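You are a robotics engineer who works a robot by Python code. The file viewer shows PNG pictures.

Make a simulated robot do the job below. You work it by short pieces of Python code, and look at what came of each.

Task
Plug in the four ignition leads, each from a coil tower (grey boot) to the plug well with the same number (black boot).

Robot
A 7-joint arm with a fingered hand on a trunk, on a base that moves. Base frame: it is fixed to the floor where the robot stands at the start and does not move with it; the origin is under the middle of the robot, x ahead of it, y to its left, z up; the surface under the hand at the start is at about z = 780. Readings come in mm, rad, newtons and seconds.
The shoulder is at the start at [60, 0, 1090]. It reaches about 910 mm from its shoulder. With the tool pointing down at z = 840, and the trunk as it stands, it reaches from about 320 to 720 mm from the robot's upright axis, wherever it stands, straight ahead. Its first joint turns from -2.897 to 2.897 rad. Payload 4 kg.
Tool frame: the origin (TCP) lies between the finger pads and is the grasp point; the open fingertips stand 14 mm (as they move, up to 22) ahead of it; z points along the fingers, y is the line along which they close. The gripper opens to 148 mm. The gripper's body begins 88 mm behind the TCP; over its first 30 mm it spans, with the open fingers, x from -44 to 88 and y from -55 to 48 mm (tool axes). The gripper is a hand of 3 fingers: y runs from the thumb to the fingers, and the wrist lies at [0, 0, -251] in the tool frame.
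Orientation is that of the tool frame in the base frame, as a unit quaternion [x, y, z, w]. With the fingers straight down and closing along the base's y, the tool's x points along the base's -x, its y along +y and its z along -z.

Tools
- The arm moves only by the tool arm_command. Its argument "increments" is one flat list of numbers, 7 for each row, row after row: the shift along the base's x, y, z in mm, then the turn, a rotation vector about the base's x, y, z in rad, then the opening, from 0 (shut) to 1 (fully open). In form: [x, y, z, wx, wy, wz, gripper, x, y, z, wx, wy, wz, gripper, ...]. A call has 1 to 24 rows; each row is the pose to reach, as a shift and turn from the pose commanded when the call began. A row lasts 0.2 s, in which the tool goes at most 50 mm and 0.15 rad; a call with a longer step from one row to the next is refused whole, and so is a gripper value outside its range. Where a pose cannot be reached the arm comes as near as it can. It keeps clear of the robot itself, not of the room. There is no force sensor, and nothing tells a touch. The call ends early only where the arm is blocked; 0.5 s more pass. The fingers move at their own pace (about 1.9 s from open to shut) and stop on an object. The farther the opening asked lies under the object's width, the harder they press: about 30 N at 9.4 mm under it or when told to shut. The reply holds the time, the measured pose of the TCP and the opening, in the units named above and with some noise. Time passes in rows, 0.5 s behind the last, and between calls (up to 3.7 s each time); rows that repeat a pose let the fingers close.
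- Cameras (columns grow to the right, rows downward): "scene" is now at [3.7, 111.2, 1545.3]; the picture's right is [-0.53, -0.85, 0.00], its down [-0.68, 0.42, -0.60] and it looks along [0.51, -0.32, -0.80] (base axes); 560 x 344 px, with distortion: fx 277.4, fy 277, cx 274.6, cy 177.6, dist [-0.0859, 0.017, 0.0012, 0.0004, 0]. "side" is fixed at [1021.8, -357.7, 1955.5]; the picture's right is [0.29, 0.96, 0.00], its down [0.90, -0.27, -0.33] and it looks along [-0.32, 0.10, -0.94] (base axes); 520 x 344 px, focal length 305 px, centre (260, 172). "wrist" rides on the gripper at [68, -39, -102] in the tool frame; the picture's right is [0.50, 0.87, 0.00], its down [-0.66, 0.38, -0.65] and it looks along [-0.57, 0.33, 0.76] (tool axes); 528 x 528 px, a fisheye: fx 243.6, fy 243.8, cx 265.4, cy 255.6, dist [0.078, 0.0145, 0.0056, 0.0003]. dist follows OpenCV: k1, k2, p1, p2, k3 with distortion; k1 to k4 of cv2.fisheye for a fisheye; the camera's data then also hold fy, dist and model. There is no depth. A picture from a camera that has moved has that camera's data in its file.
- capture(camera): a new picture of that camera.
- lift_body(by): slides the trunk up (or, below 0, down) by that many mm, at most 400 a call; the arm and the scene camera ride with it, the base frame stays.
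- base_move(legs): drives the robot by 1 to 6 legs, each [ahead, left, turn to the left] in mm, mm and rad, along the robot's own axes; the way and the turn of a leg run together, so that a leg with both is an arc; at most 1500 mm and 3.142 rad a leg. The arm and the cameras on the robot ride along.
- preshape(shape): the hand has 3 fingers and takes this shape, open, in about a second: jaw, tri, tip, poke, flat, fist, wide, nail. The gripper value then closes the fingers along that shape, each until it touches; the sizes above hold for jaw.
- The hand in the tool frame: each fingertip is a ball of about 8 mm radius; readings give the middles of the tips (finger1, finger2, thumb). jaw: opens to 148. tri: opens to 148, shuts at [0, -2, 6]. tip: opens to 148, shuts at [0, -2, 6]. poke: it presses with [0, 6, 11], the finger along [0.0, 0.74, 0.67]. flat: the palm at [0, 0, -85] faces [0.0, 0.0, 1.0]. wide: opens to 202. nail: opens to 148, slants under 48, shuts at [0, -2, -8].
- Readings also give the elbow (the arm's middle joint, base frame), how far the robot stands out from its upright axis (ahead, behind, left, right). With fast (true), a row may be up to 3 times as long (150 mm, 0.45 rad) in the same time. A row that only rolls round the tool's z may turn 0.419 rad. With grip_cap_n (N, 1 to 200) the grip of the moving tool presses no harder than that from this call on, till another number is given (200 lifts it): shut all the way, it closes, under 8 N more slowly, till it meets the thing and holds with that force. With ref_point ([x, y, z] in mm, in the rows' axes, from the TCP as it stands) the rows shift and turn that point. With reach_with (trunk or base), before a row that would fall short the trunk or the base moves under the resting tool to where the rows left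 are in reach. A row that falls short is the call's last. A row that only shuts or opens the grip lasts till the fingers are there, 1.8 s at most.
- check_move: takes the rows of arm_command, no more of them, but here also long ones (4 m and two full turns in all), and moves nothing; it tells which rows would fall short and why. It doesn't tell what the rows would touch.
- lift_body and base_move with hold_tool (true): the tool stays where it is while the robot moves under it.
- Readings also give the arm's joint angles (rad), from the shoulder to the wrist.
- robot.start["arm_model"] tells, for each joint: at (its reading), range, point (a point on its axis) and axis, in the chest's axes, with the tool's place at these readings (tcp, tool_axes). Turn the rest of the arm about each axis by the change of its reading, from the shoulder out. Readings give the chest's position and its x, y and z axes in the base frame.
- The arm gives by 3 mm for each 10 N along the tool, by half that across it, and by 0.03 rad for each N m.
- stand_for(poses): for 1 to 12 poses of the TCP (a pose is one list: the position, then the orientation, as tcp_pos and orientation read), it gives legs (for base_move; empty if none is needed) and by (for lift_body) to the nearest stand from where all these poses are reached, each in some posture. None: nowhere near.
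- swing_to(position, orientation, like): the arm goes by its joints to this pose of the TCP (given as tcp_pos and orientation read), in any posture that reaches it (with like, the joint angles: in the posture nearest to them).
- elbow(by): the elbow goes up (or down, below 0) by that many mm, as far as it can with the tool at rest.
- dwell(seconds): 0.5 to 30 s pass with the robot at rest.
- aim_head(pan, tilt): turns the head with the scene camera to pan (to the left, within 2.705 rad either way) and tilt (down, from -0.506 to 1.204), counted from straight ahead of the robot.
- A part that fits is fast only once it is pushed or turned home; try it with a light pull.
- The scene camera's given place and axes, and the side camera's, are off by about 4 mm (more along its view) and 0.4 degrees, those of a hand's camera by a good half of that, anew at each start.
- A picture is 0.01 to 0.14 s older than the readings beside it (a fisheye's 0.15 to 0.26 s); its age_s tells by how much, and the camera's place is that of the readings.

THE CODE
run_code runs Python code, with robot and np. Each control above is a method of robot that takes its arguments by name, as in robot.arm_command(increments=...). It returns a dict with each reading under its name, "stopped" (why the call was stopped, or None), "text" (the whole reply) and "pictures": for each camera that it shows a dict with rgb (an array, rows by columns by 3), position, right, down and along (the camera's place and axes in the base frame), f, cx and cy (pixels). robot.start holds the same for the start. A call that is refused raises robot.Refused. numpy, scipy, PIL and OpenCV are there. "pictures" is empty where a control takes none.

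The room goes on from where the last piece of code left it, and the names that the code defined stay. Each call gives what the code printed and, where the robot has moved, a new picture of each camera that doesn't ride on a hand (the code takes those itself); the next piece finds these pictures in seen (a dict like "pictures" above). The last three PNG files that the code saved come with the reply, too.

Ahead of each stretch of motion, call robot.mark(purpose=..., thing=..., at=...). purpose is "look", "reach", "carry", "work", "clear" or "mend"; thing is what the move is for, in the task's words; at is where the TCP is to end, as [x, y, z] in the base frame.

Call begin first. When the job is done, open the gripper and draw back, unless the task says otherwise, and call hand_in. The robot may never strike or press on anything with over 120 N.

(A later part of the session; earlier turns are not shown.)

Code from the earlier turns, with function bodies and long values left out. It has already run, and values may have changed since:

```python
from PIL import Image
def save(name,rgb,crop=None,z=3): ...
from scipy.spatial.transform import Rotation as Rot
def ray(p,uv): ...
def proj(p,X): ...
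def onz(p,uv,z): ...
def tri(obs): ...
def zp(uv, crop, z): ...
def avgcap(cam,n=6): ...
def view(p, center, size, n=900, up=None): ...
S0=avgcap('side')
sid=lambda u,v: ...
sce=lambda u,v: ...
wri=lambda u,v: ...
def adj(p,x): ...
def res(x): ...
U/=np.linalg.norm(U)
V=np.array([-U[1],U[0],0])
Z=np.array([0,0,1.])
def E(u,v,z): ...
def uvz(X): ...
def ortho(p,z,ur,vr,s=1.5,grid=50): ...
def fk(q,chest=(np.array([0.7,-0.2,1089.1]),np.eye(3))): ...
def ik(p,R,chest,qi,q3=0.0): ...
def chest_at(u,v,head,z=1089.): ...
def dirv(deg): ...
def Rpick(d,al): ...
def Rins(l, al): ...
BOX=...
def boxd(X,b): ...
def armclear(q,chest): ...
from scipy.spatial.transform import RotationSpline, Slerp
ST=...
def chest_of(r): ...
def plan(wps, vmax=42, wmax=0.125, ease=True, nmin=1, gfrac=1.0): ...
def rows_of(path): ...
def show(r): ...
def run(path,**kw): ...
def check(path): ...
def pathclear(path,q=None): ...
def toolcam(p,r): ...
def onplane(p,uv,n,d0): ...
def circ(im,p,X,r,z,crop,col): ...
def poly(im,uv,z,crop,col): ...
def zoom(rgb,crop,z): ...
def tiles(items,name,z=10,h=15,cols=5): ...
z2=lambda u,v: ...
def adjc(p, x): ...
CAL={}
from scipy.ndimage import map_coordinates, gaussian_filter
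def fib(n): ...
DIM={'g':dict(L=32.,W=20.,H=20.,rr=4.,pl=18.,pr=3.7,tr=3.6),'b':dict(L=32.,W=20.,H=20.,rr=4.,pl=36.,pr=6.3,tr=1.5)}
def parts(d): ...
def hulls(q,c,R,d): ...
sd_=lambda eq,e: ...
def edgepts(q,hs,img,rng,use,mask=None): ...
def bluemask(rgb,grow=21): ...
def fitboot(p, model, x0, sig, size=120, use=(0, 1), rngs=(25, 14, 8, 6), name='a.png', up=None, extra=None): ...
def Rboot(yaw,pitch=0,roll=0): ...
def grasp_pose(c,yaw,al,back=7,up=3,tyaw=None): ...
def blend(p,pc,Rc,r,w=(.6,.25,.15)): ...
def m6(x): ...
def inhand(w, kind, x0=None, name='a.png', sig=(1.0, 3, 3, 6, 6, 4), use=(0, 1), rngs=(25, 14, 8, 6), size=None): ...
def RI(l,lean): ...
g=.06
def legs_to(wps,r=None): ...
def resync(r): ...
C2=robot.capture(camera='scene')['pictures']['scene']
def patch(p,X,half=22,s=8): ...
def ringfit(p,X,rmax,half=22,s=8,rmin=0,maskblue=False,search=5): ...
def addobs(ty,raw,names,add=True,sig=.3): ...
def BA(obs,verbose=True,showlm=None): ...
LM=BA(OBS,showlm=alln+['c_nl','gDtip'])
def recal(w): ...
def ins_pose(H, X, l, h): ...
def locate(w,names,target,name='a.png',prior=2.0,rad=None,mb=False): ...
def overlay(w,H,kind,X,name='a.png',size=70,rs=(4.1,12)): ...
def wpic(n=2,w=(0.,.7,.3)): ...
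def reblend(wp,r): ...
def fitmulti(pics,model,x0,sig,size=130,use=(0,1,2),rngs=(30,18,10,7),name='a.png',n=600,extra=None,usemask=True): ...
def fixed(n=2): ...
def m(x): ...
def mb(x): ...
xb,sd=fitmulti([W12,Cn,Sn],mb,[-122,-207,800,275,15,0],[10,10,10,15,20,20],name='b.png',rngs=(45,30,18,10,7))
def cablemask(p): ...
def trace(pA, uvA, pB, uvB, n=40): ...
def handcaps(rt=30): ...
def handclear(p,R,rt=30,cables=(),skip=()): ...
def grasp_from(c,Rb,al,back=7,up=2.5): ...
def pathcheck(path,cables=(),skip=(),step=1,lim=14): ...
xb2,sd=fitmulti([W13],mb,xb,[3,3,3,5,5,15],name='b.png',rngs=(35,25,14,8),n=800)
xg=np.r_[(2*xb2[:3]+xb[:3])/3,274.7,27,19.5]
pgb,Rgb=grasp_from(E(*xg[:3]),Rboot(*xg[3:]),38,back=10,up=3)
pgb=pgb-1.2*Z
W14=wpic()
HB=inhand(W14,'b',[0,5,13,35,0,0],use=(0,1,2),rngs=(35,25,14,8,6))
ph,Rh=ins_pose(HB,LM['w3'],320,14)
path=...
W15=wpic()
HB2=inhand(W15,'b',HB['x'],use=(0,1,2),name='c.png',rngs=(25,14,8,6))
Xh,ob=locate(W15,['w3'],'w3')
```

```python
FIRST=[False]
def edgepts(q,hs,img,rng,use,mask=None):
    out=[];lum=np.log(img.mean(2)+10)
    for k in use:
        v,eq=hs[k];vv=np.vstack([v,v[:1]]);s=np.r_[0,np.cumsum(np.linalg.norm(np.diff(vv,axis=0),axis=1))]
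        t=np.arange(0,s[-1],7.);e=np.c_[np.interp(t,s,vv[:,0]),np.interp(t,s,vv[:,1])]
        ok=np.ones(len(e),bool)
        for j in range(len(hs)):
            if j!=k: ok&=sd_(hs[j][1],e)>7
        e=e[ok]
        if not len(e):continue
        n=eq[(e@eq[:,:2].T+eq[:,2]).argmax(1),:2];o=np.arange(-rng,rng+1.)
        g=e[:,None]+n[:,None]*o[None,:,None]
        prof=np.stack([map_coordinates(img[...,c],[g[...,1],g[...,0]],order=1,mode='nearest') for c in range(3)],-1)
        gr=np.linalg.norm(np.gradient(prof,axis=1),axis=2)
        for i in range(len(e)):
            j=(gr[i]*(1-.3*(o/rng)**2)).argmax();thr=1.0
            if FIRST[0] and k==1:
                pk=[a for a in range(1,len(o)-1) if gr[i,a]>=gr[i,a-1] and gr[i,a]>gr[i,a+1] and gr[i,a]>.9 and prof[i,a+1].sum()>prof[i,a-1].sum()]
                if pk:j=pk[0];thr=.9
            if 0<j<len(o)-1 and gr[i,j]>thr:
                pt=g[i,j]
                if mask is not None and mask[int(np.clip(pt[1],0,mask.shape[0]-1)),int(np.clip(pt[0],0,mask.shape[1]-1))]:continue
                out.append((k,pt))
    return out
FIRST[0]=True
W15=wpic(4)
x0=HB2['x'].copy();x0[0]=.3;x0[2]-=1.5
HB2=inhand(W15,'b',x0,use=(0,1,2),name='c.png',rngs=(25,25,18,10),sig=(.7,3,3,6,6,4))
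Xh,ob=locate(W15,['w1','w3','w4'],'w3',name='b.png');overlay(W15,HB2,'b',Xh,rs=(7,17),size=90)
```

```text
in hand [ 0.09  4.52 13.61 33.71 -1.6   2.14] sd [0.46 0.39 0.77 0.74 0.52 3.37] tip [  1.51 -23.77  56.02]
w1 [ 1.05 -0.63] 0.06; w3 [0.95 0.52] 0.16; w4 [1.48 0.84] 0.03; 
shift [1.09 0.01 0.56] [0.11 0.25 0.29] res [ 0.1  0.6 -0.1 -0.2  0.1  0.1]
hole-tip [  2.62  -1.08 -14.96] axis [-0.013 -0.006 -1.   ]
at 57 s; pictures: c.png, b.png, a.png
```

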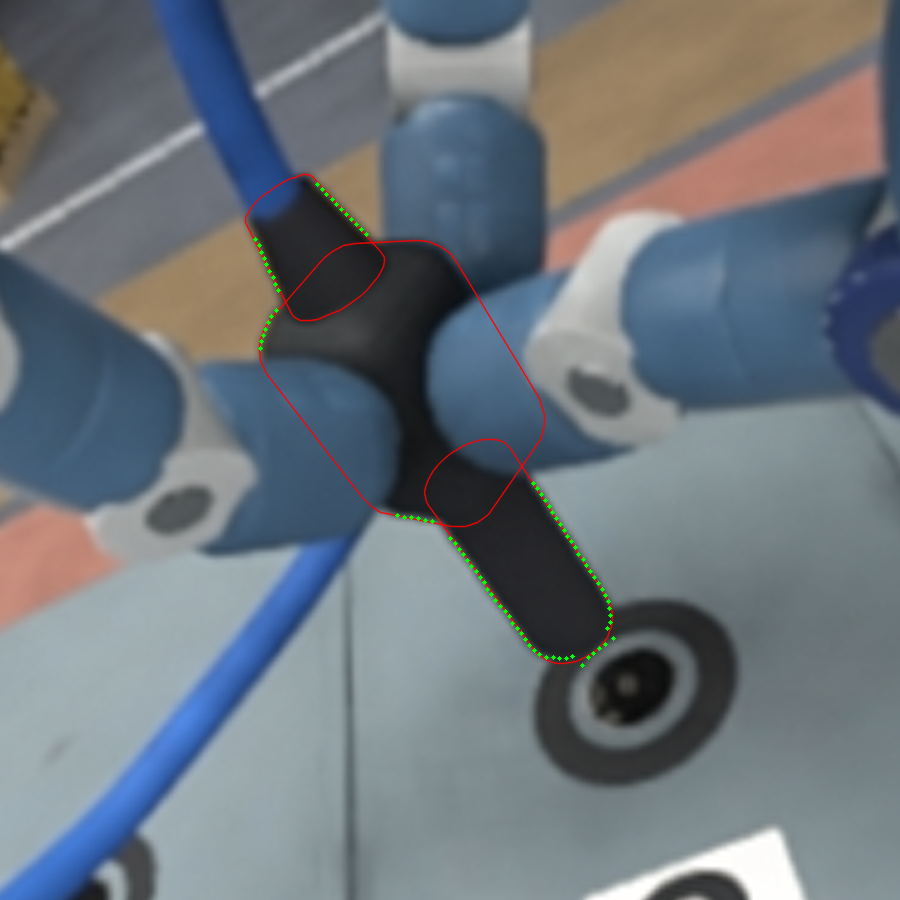

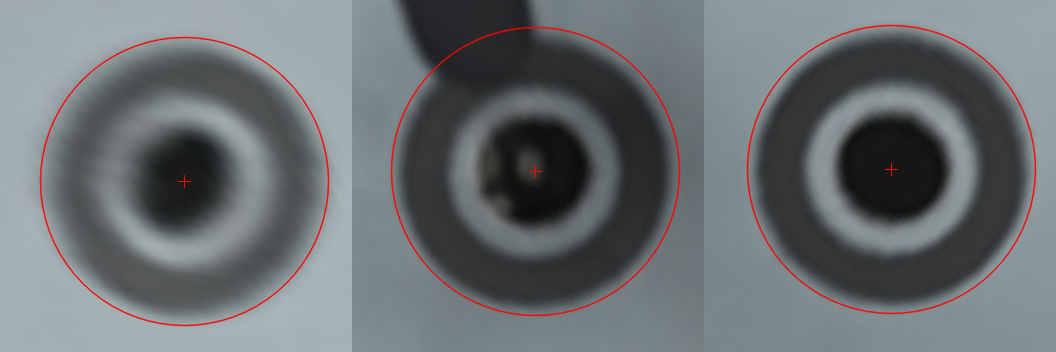

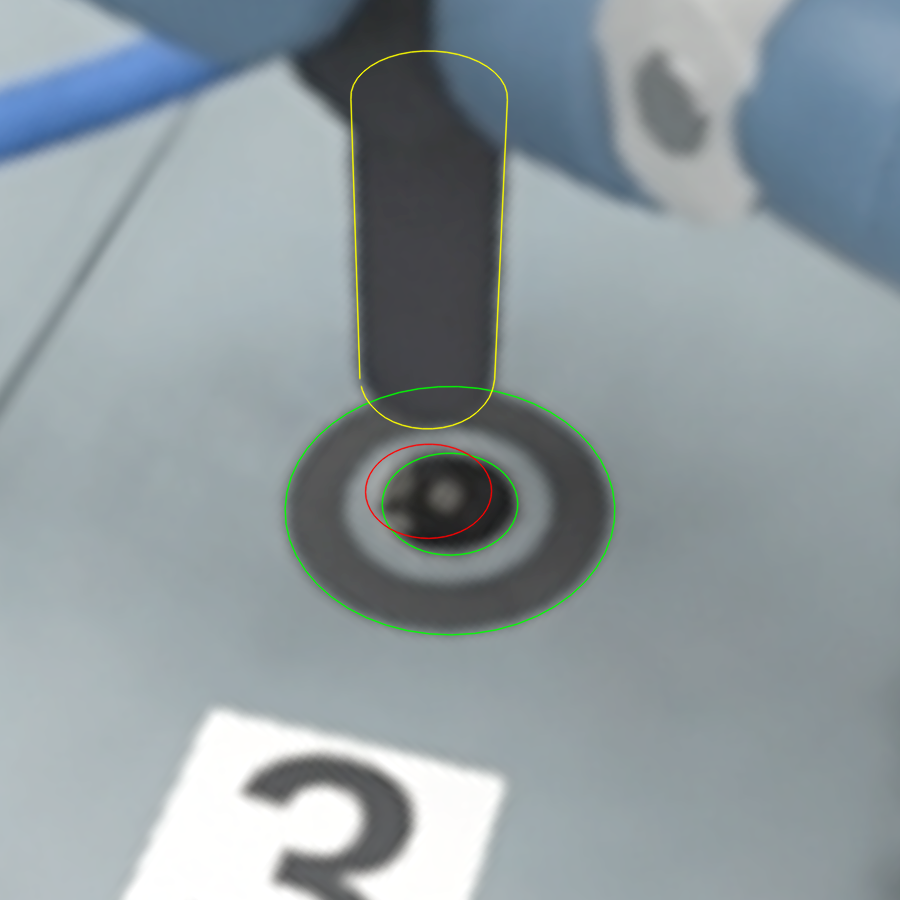

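```python
def tipw(w,H): return w['t']+w['R']@H['tip']
robot.mark(purpose='work',thing='black boot into plug well 3',at=list(ST['p']-50*Z))
p1=ST['p']+(Xh+2.5*Z-tipw(W15,HB2))
r=run([(p1+6*Z,ST['R'],g),(p1,ST['R'],g)])
W16=wpic()
Xh2,ob=locate(W16,['w1','w4'],'w3',name='b.png');overlay(W16,HB2,'b',Xh2,rs=(7,17),size=70)
```

```text
t 57.7 stopped None tcp uvz [ 225.8   -7.3 1066.6] err [0.6 0.8 1.7] [0.001 0.002 0.002] w 22.8 [[16.3, 4.9, 3.0], [-15.7, 5.0, 3.8], [-0.3, -8.6, 1.1]] 
  q [0.267, 0.942, -0.396, 0.737, 0.913, 1.412, -1.48] elbow [ 177. -387. 1260.] chestz 1089.7
w1 [ 2.22 -0.88] 0.08; w4 [ 0.97 -0.03] 0.03; 
shift [ 1.02 -0.06 -0.26] [0.44 0.33 0.42] res [ 0.1  0.2 -0.  -0.1]
hole-tip [ 0.28 -0.05 -4.55] axis [-0.015 -0.004 -1.   ]
at 58 s; pictures: scene, side, b.png, a.png
```

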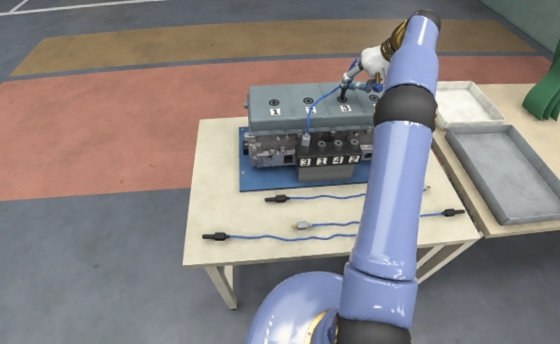

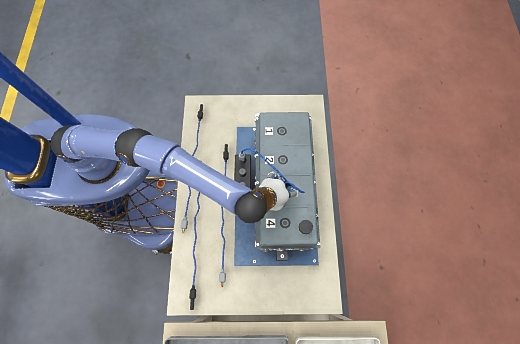

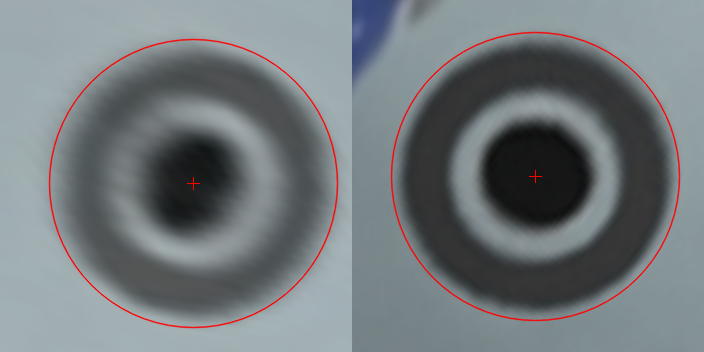

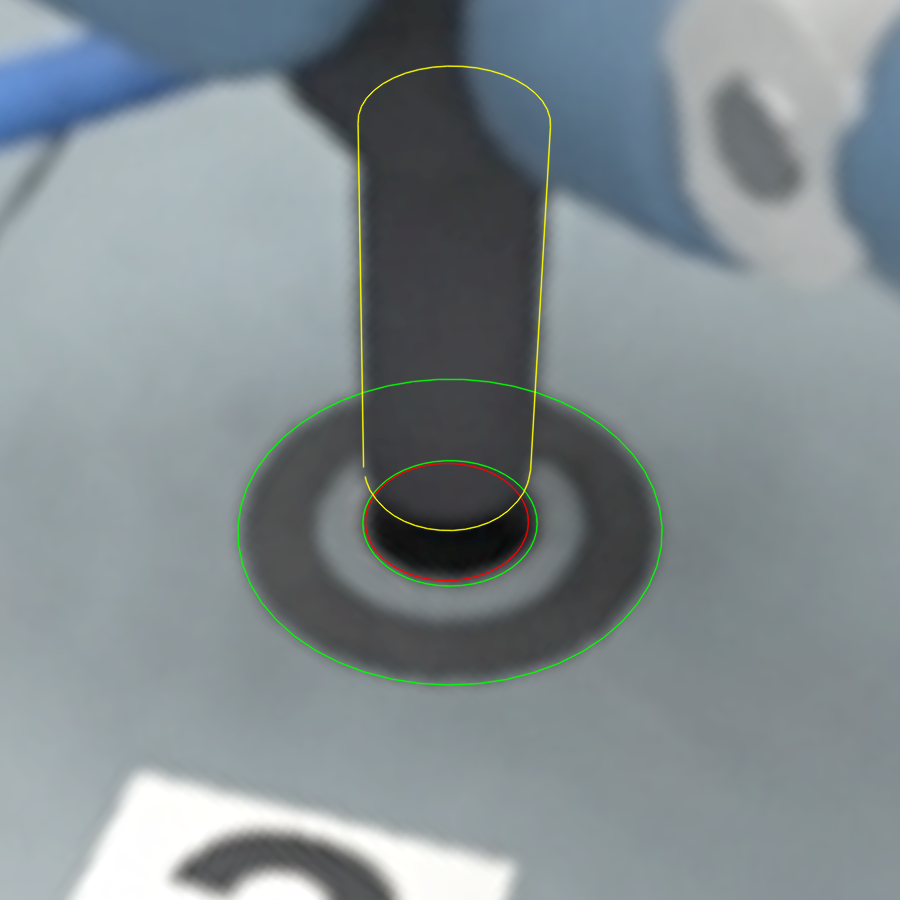

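```python
p2=ST['p']+.2*U
r=run([(p2-d*Z,ST['R'],g) for d in(4,8,13)])
W17=wpic()
Xh3,ob=locate(W17,['w1','w4'],'w3',name='b.png');overlay(W17,HB2,'b',Xh3,rs=(7,17),size=90)
H=inhand(W17,'b',HB2['x'],use=(0,2),name='c.png',rngs=(14,8,6))
```

```text
t 58.8 stopped None tcp uvz [ 227.    -6.2 1052.3] err [1.5 1.9 0.4] [0.    0.004 0.001] w 22.7 [[16.0, 6.2, 3.7], [-15.7, 5.0, 3.8], [-0.3, -8.6, 1.1]] 
  q [0.264, 0.942, -0.391, 0.777, 0.913, 1.382, -1.506] elbow [ 176. -385. 1261.] chestz 1089.7
w1 [ 2.92 -0.29] 0.08; w4 [ 0.84 -0.12] 0.03; 
shift [ 1.17  0.48 -0.63] [0.45 0.33 0.4 ] res [ 0.1  0.   0.  -0. ]
hole-tip [-0.13 -0.01  8.96] axis [-0.017 -0.005 -1.   ]
in hand [-0.03  4.57 13.65 34.04 -1.8   2.1 ] sd [0.62 0.7  1.25 4.12 2.13 3.34] tip [  1.57 -23.96  55.89]
at 59 s; pictures: scene, side, b.png, a.png, c.png
```

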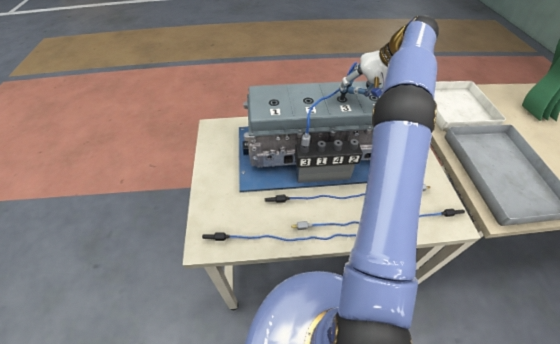

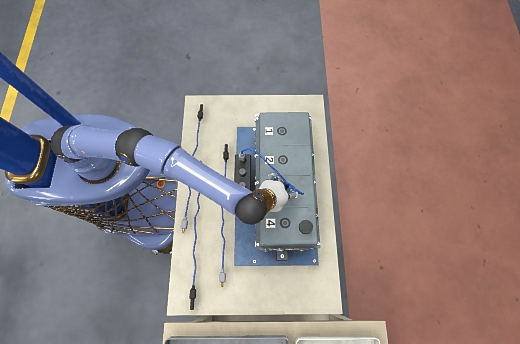

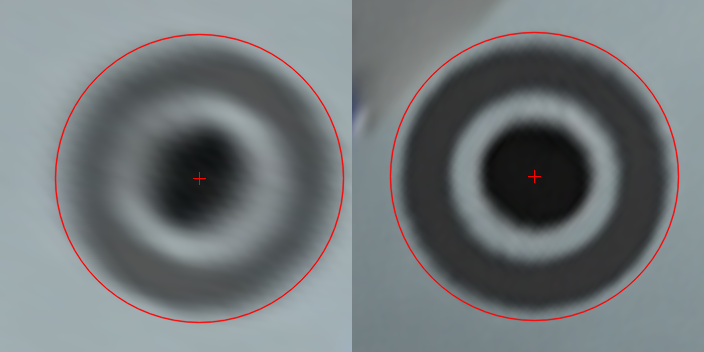

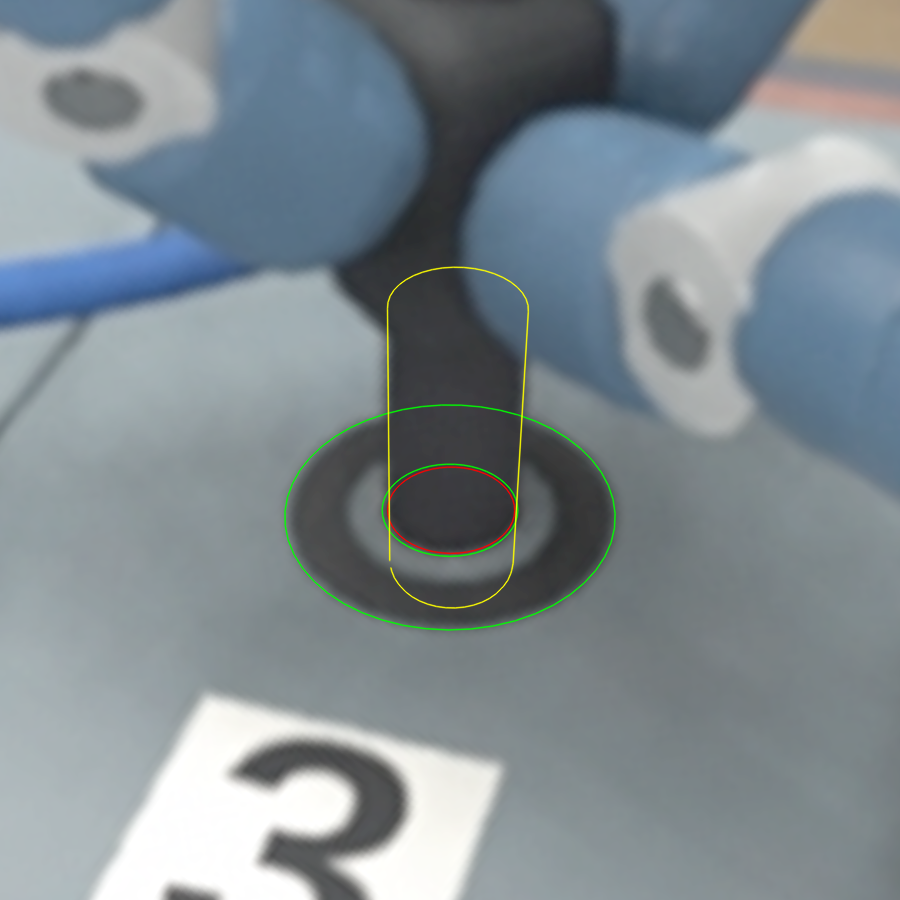

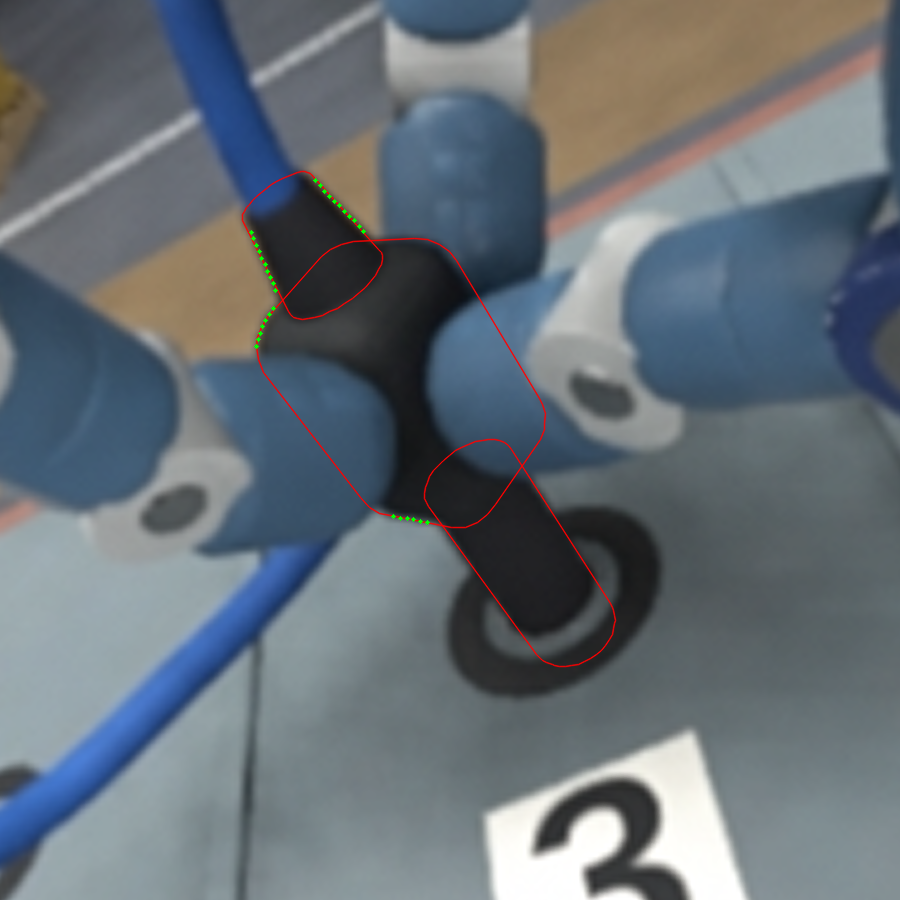

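```python
def seatview(w,H,kind,X,name='a.png'):
    q=view(w,X+10*Z,80,800);im=(255*(q['rgb']/255.)**.6).astype(np.uint8);im2=im.copy()
    t=np.linspace(0,2*np.pi,50)[:,None];cir=np.cos(t)*U+np.sin(t)*V
    poly(im2,proj(q,X+(17 if kind=='b' else 12)*cir),1,(0,0),(0,255,0))
    for v,_ in hulls(q,w['t']+w['R']@H['c'],w['R']@H['R'],DIM[kind]):poly(im2,np.vstack([v,v[:1]]),1,(0,0),(255,255,0))
    Image.fromarray(np.hstack([im,im2])).save(name)
    fr=w['t']+w['R']@(H['c']+16.5*H['R'][:,0]);print('front face - seat',(uvz(fr)-uvz(X)).round(2))
p3=ST['p'].copy()
r=run([(p3-d*Z,ST['R'],g) for d in(7,14,21,26,30,34)])
W18=wpic();H=inhand(W18,'b',HB2['x'],use=(0,2),name='c.png',rngs=(25,14,8,6),sig=(.7,3,3,2,2,3))
seatview(W18,H,'b',Xh3);save('b.png',W18['rgb'],None,2)
```

```text
t 60.4 stopped None tcp uvz [ 225.3   -6.6 1026.6] err [-0.1  1.5  8.7] [0.01  0.    0.001] w 24.4 [[14.6, 6.2, 2.8], [-15.3, 5.1, 3.4], [-0.1, -6.0, -1.7]] 
  q [0.26, 0.946, -0.374, 0.857, 0.922, 1.314, -1.567] elbow [ 174. -386. 1257.] chestz 1089.8
in hand [-0.32  5.52 12.25 33.7  -1.35  2.33] sd [0.47 0.57 0.98 1.73 1.06 2.71] tip [  0.88 -22.77  54.67]
front face - seat [-0.45  0.81  1.22]
at 60 s; pictures: scene, side, c.png, a.png, b.png
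```

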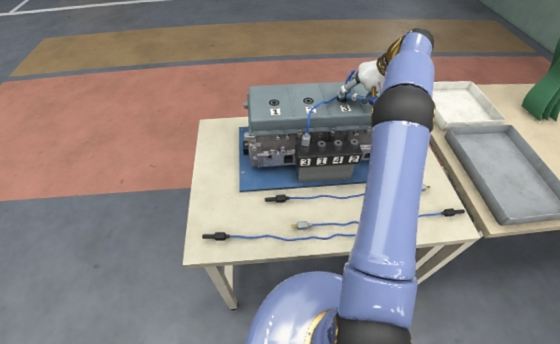

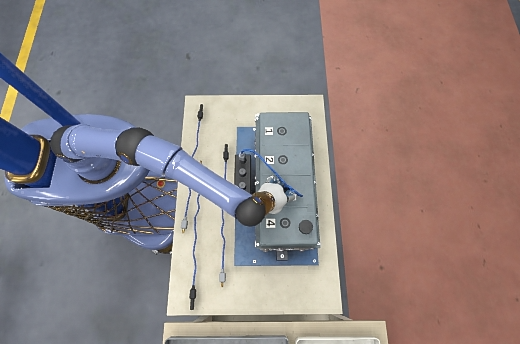

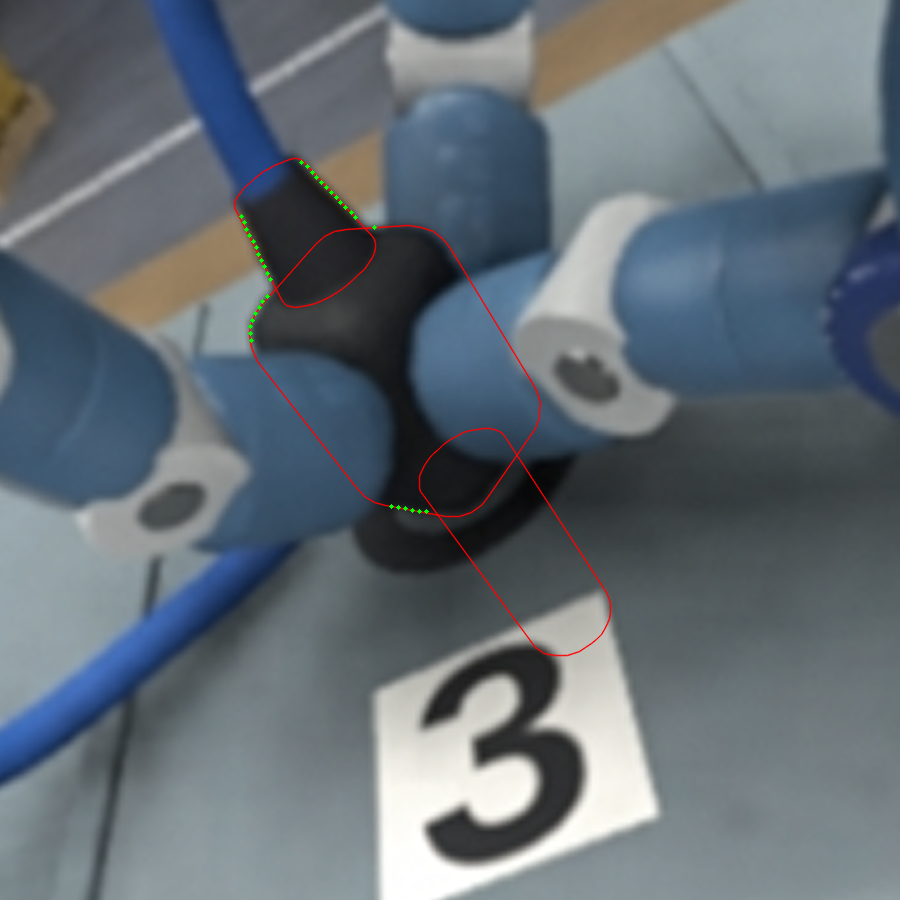

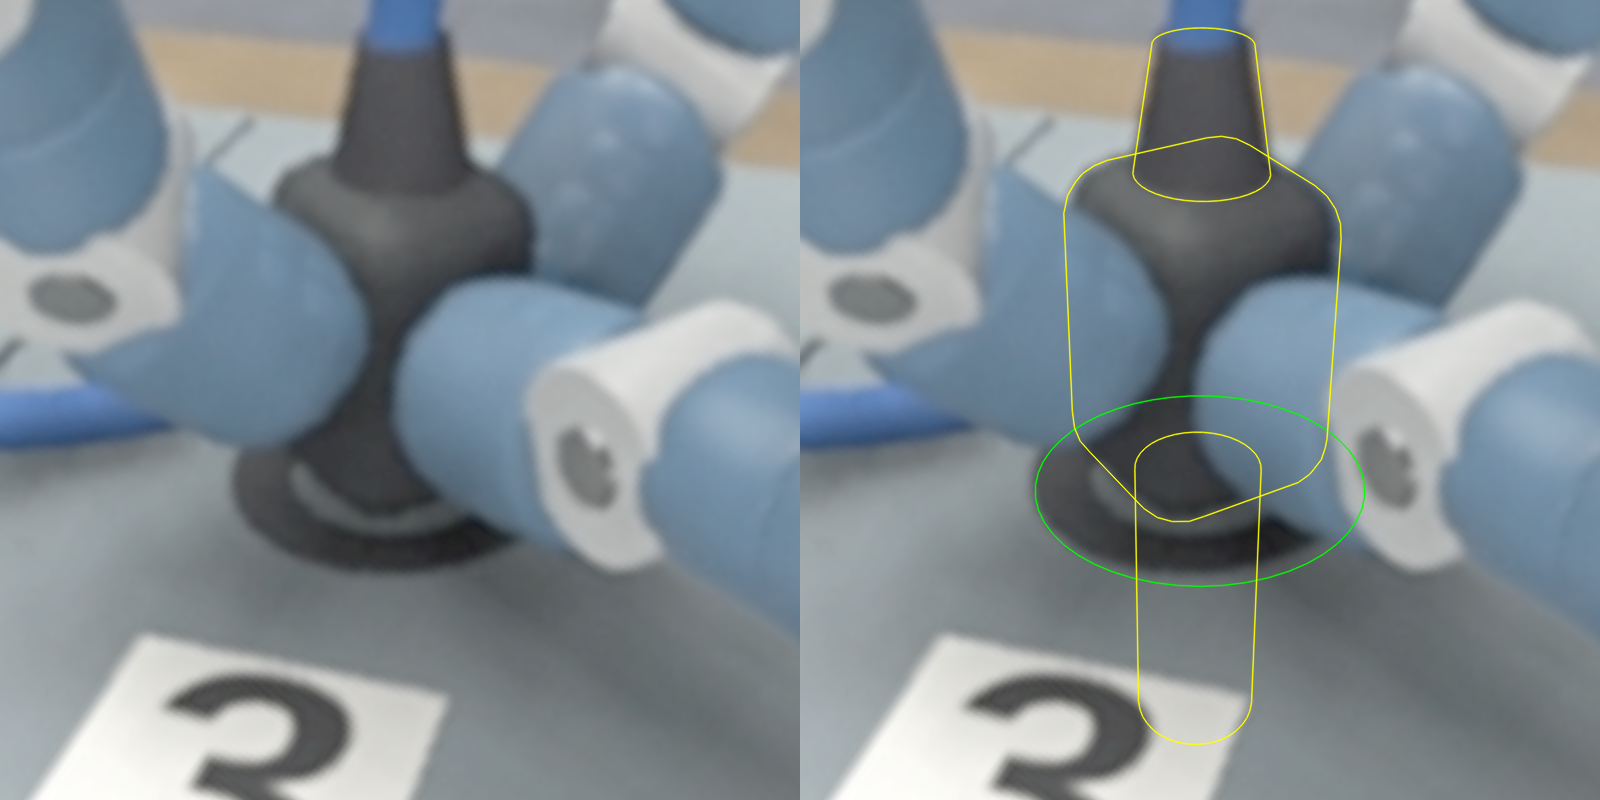

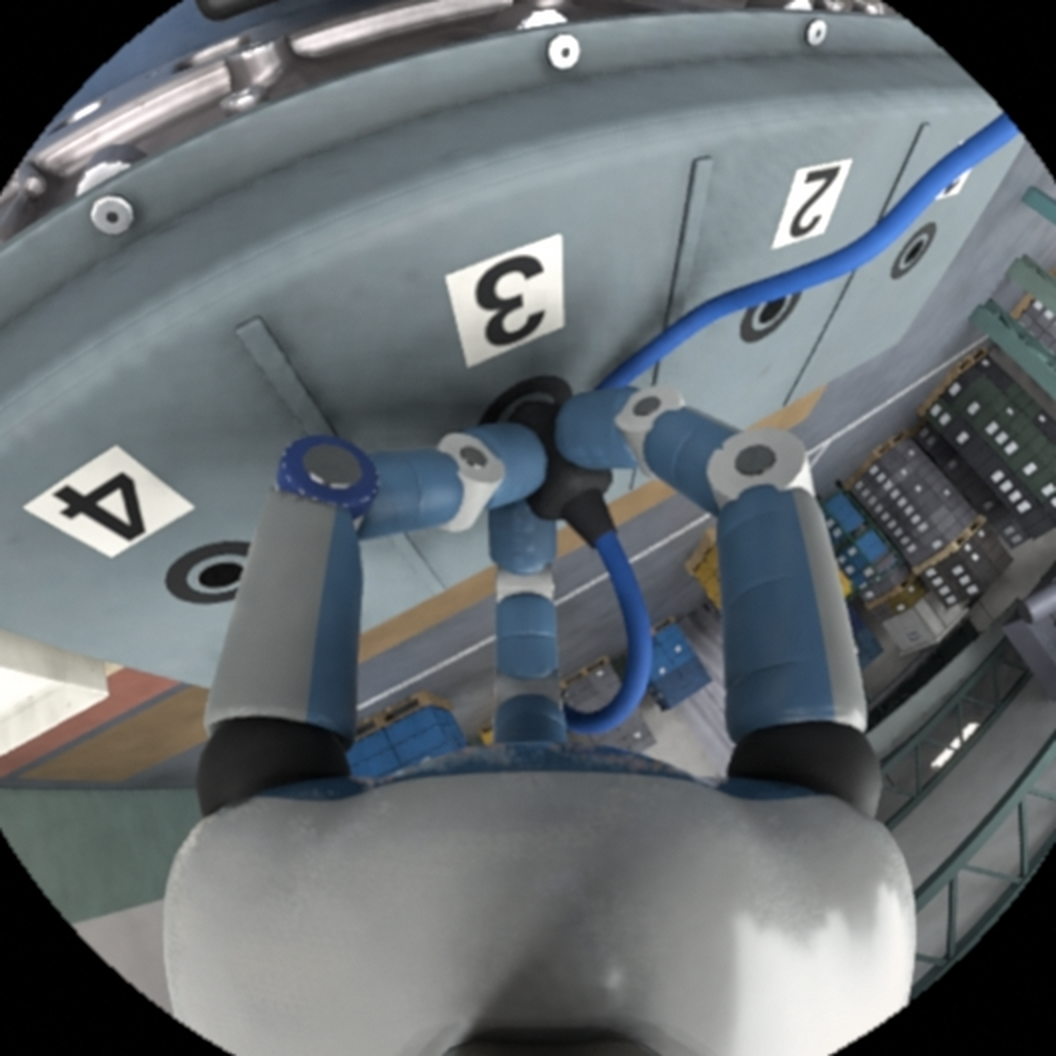

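```python
p5=ST['p'].copy()
robot.mark(purpose='work',thing='light pull on the black boot in well 3',at=list(p5+12*Z))
r=run([(p5+d*Z,ST['R'],g) for d in(6,12)])
W19=wpic();print(W19['dk']);H=inhand(W19,'b',HB2['x'],use=(0,2),name='c.png',rngs=(25,14,8,6),sig=(.7,3,3,2,2,3))
seatview(W19,H,'b',Xh3)
Cn,Sn=fixed();save('b.png',Cn['rgb'],(230,50,450,250),5);save('c.png',Sn['rgb'],(170,110,330,310),5)
```

```text
t 61.4 stopped None tcp uvz [ 225.2   -6.4 1028.7] err [-0.3  1.6 -1.2] [-0.002  0.001  0.002] w 24.0 [[15.9, 4.8, 2.2], [-15.7, 3.8, 2.5], [-0.4, -6.8, 0.1]] 
  q [0.26, 0.948, -0.374, 0.84, 0.911, 1.33, -1.548] elbow [ 173. -384. 1257.] chestz 1089.7
(array([-1.58296554, -2.52886687, -1.12926219]), array([-0.00320762,  0.00268219,  0.00065251]))
in hand [-0.25  4.21 13.21 33.73 -1.05  2.72] sd [0.48 0.6  1.05 1.77 1.06 2.72] tip [  0.68 -24.11  55.62]
front face - seat [-0.32 -0.02  1.92]
at 61 s; pictures: scene, side, a.png, b.png, c.png
```

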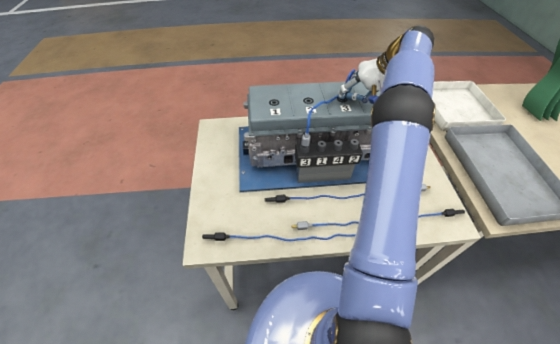

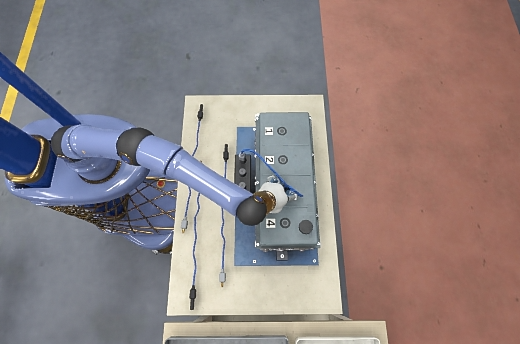

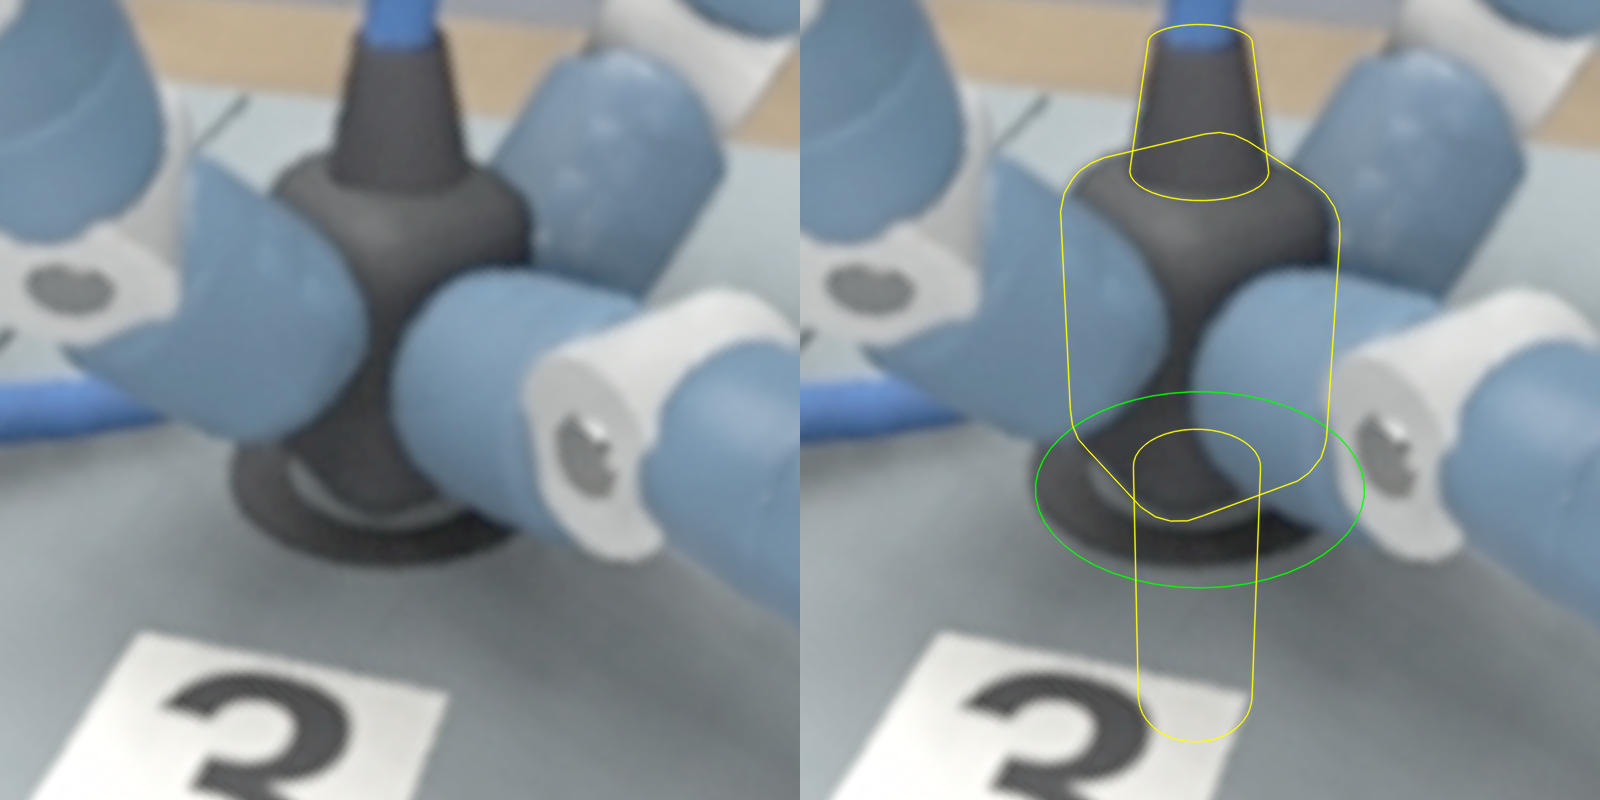

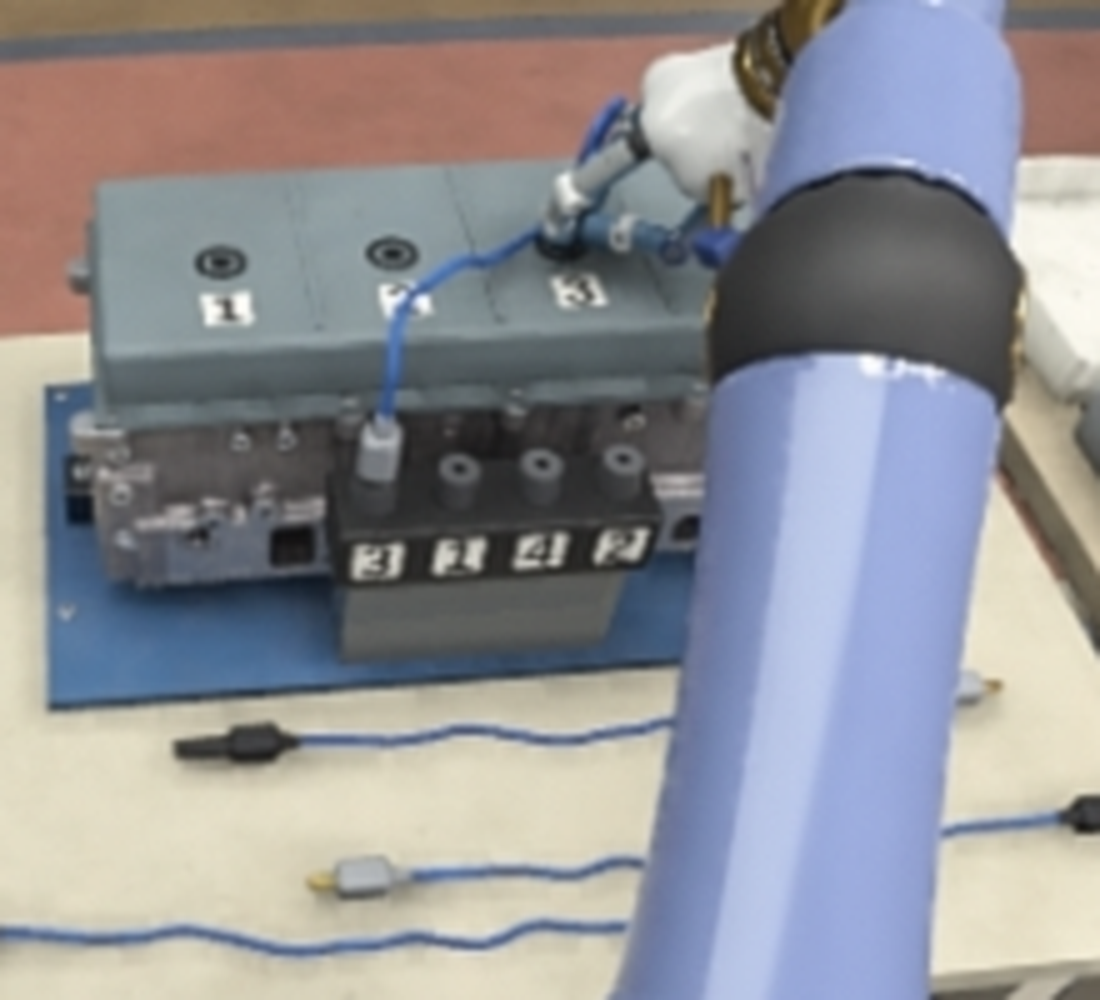

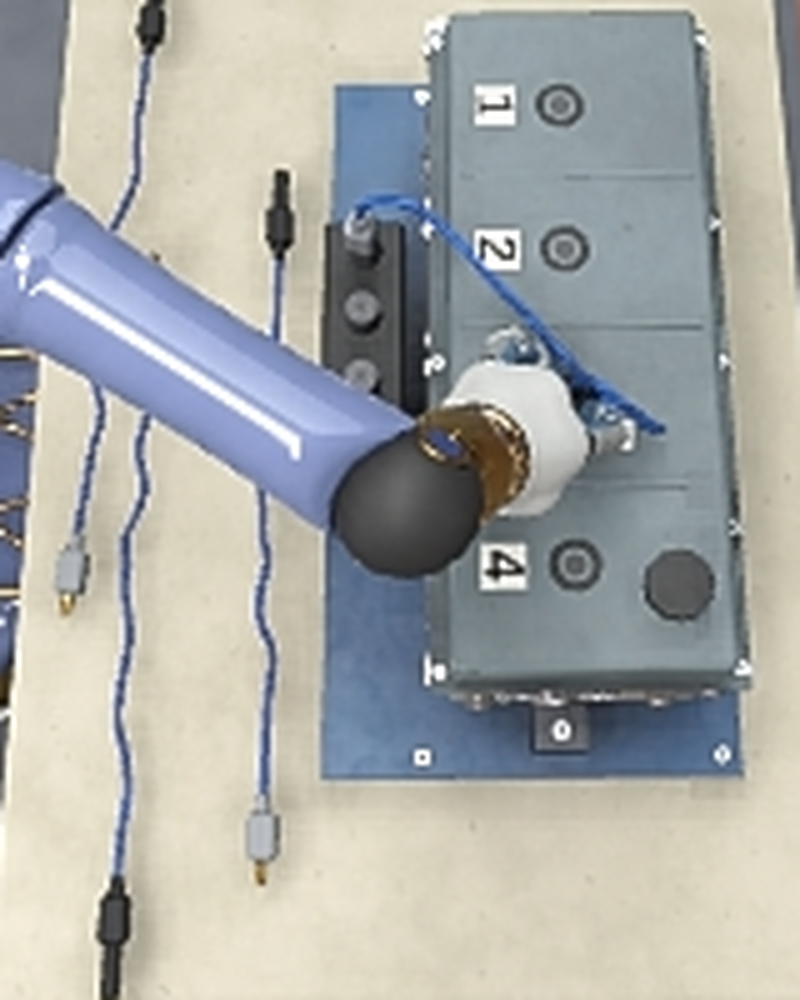

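```python
FIRST[0]=False
mg=lambda x:(E(x[0],x[1],788.5),Rboot(x[2]),DIM['g'])
Sc=adjc(S0,CAL['S']);C2c=adjc(C2,CAL['C'])
xc_,sd=fitmulti([Sc,C2c],mg,[287,-369,-2],[5,5,5],size=110,use=(0,1),name='a.png');print(xc_.round(1))
pg,Rg=grasp_pose(E(xc_[0],xc_[1],788.5),xc_[2],41,back=8,up=3)
hv=pg-48*Rg[:,2]+10*Z
pc,Rc=ST['p'].copy(),ST['R'].copy()
sl=Slerp([0,1],Rot.from_matrix(np.array([Rc,Rg])));S_=lambda t:sl([t])[0].as_matrix()
BOX['w3']=([205,-12,1000],[227,10,1047])
path=plan([(pc+6*Z,Rc,.22),(pc+12*Z-40*Rc[:,2],Rc,.3),(E(285,-170,1075),S_(.25),.3),(E(265,-310,960),S_(.75),.3),(hv,Rg,.3)])
pathcheck(path)
print(robot.check_move(increments=rows_of([(hv,Rg,.3),(pg,Rg,.3)]))['text'])
```

```text
[ 287.7 -368.5   -3.6]
0 [ 229.  -10. 1052.] [ 0.27  0.93 -0.37  0.81  0.9   1.37 -1.52] 0.0 368 255 {'w3': (0, 'f1')}
4 [ 282. -145. 1075.] [ 0.26  0.55 -0.37  1.31  0.53  1.26 -1.73] 0.0 401 334 {}
8 [ 278. -251. 1034.] [ 0.04  0.28 -0.37  1.82 -0.06  0.93 -1.56] 0.0 401 334 {}
12 [ 260. -327.  933.] [-0.24  0.36 -0.37  2.26 -0.81  0.69 -0.82] 0.0 401 222 {}
15 [ 246. -366.  846.] [-0.44  0.73 -0.37  2.36 -1.17  0.65 -0.24] 0.0 401 204 {}
16 rows every row is in reach
fingertips at the last pose, as now bent (base frame): [[706.0, -574.0, 842.0], [717.0, -544.0, 842.0], [717.0, -561.0, 853.0]]
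every row is in reach
fingertips at the last pose, as now bent (base frame): [[740.0, -586.0, 800.0], [751.0, -557.0, 801.0], [751.0, -573.0, 811.0]]
at 61 s; pictures: scene, side, a.png
```

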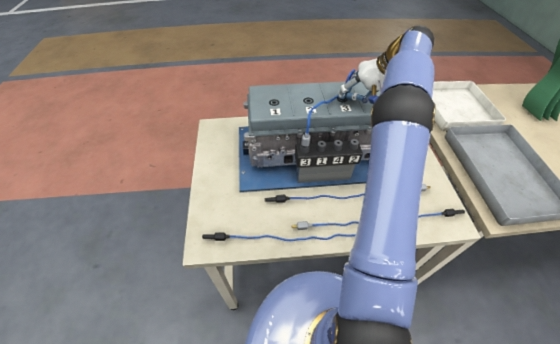

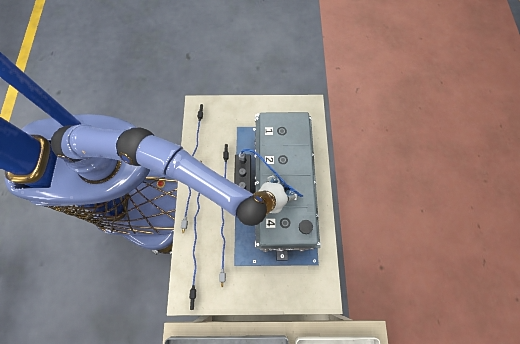

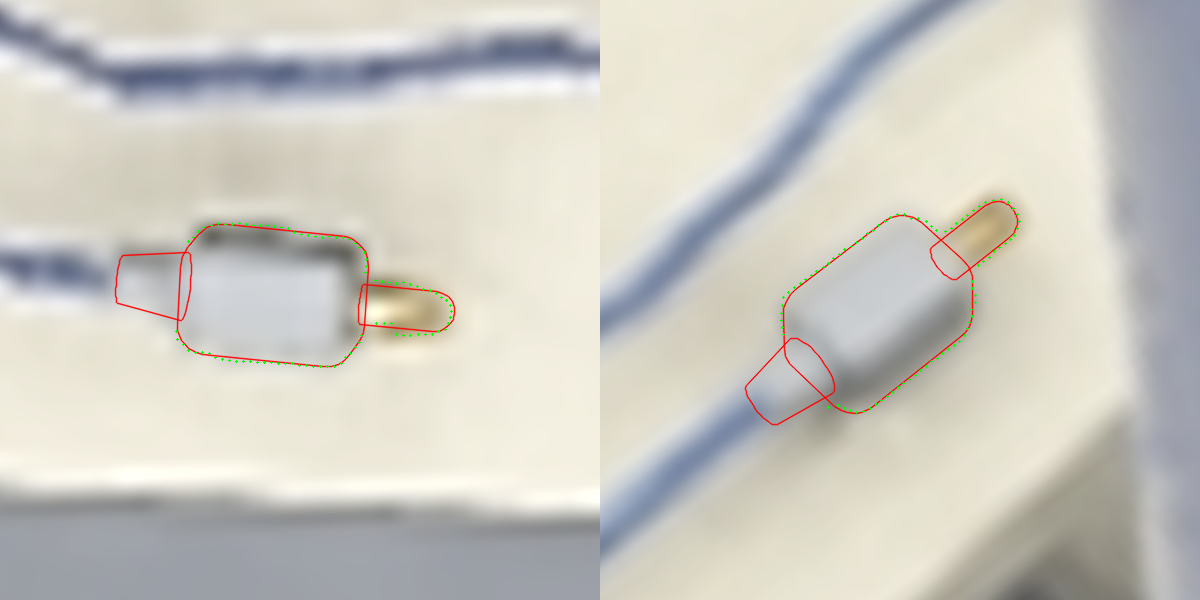

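```python
def release(thing):
    pc,Rc=ST['p'].copy(),ST['R'].copy()
    robot.mark(purpose='clear',thing=thing,at=list(pc+12*Z-40*Rc[:,2]))
    run([(pc,Rc,.17)]);return pc,Rc
pc,Rc=release('black boot in well 3')
robot.mark(purpose='reach',thing='grey boot of the second lead',at=list(pg))
path=plan([(pc+6*Z,Rc,.22),(pc+12*Z-40*Rc[:,2],Rc,.3),(E(285,-170,1075),S_(.25),.3),(E(265,-310,960),S_(.75),.3),(hv,Rg,.3)])
r=run([(pc+5*Z,Rc,.22)]+path)
W20=wpic();save('b.png',W20['rgb'],None,2)
mg4=lambda x:(E(x[0],x[1],x[2]),Rboot(x[3]),DIM['g'])
xg,sd=fitboot(W20,mg4,[xc_[0],xc_[1],788.5,xc_[2]],np.array([5,5,1.2,5.]),size=100,rngs=(40,25,14,8));print(xg.round(2),sd.round(2))
Cn,Sn=fixed();save('c.png',Sn['rgb'],(170,110,330,310),5)
```

```text
t 62.1 stopped None tcp uvz [ 225.7   -7.3 1030.3] err [0.2 0.7 0.4] [0.001 0.001 0.004] w 25.4 [[17.8, 5.7, 4.7], [-18.1, 3.4, 5.2], [-0.6, -9.6, -0.5]] 
  q [0.262, 0.946, -0.374, 0.838, 0.911, 1.33, -1.548] elbow [ 175. -387. 1257.] chestz 1089.9
t 66.0 stopped None tcp uvz [ 247.7 -365.   847.5] err [1.8 0.9 1.9] [-0.003 -0.007  0.   ] w 46.3 [[25.7, 15.2, 5.4], [-25.6, 15.0, 6.5], [0.0, -30.3, 4.9]] 
  q [-0.892, 0.97, -0.874, 2.354, -0.429, 0.335, -0.885] elbow [-124. -459. 1260.] chestz 1088.2
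[ 290.95 -370.08  788.92   -4.06] [0.42 0.22 0.53 0.27]
at 66 s; pictures: scene, side, b.png, a.png, c.png
```

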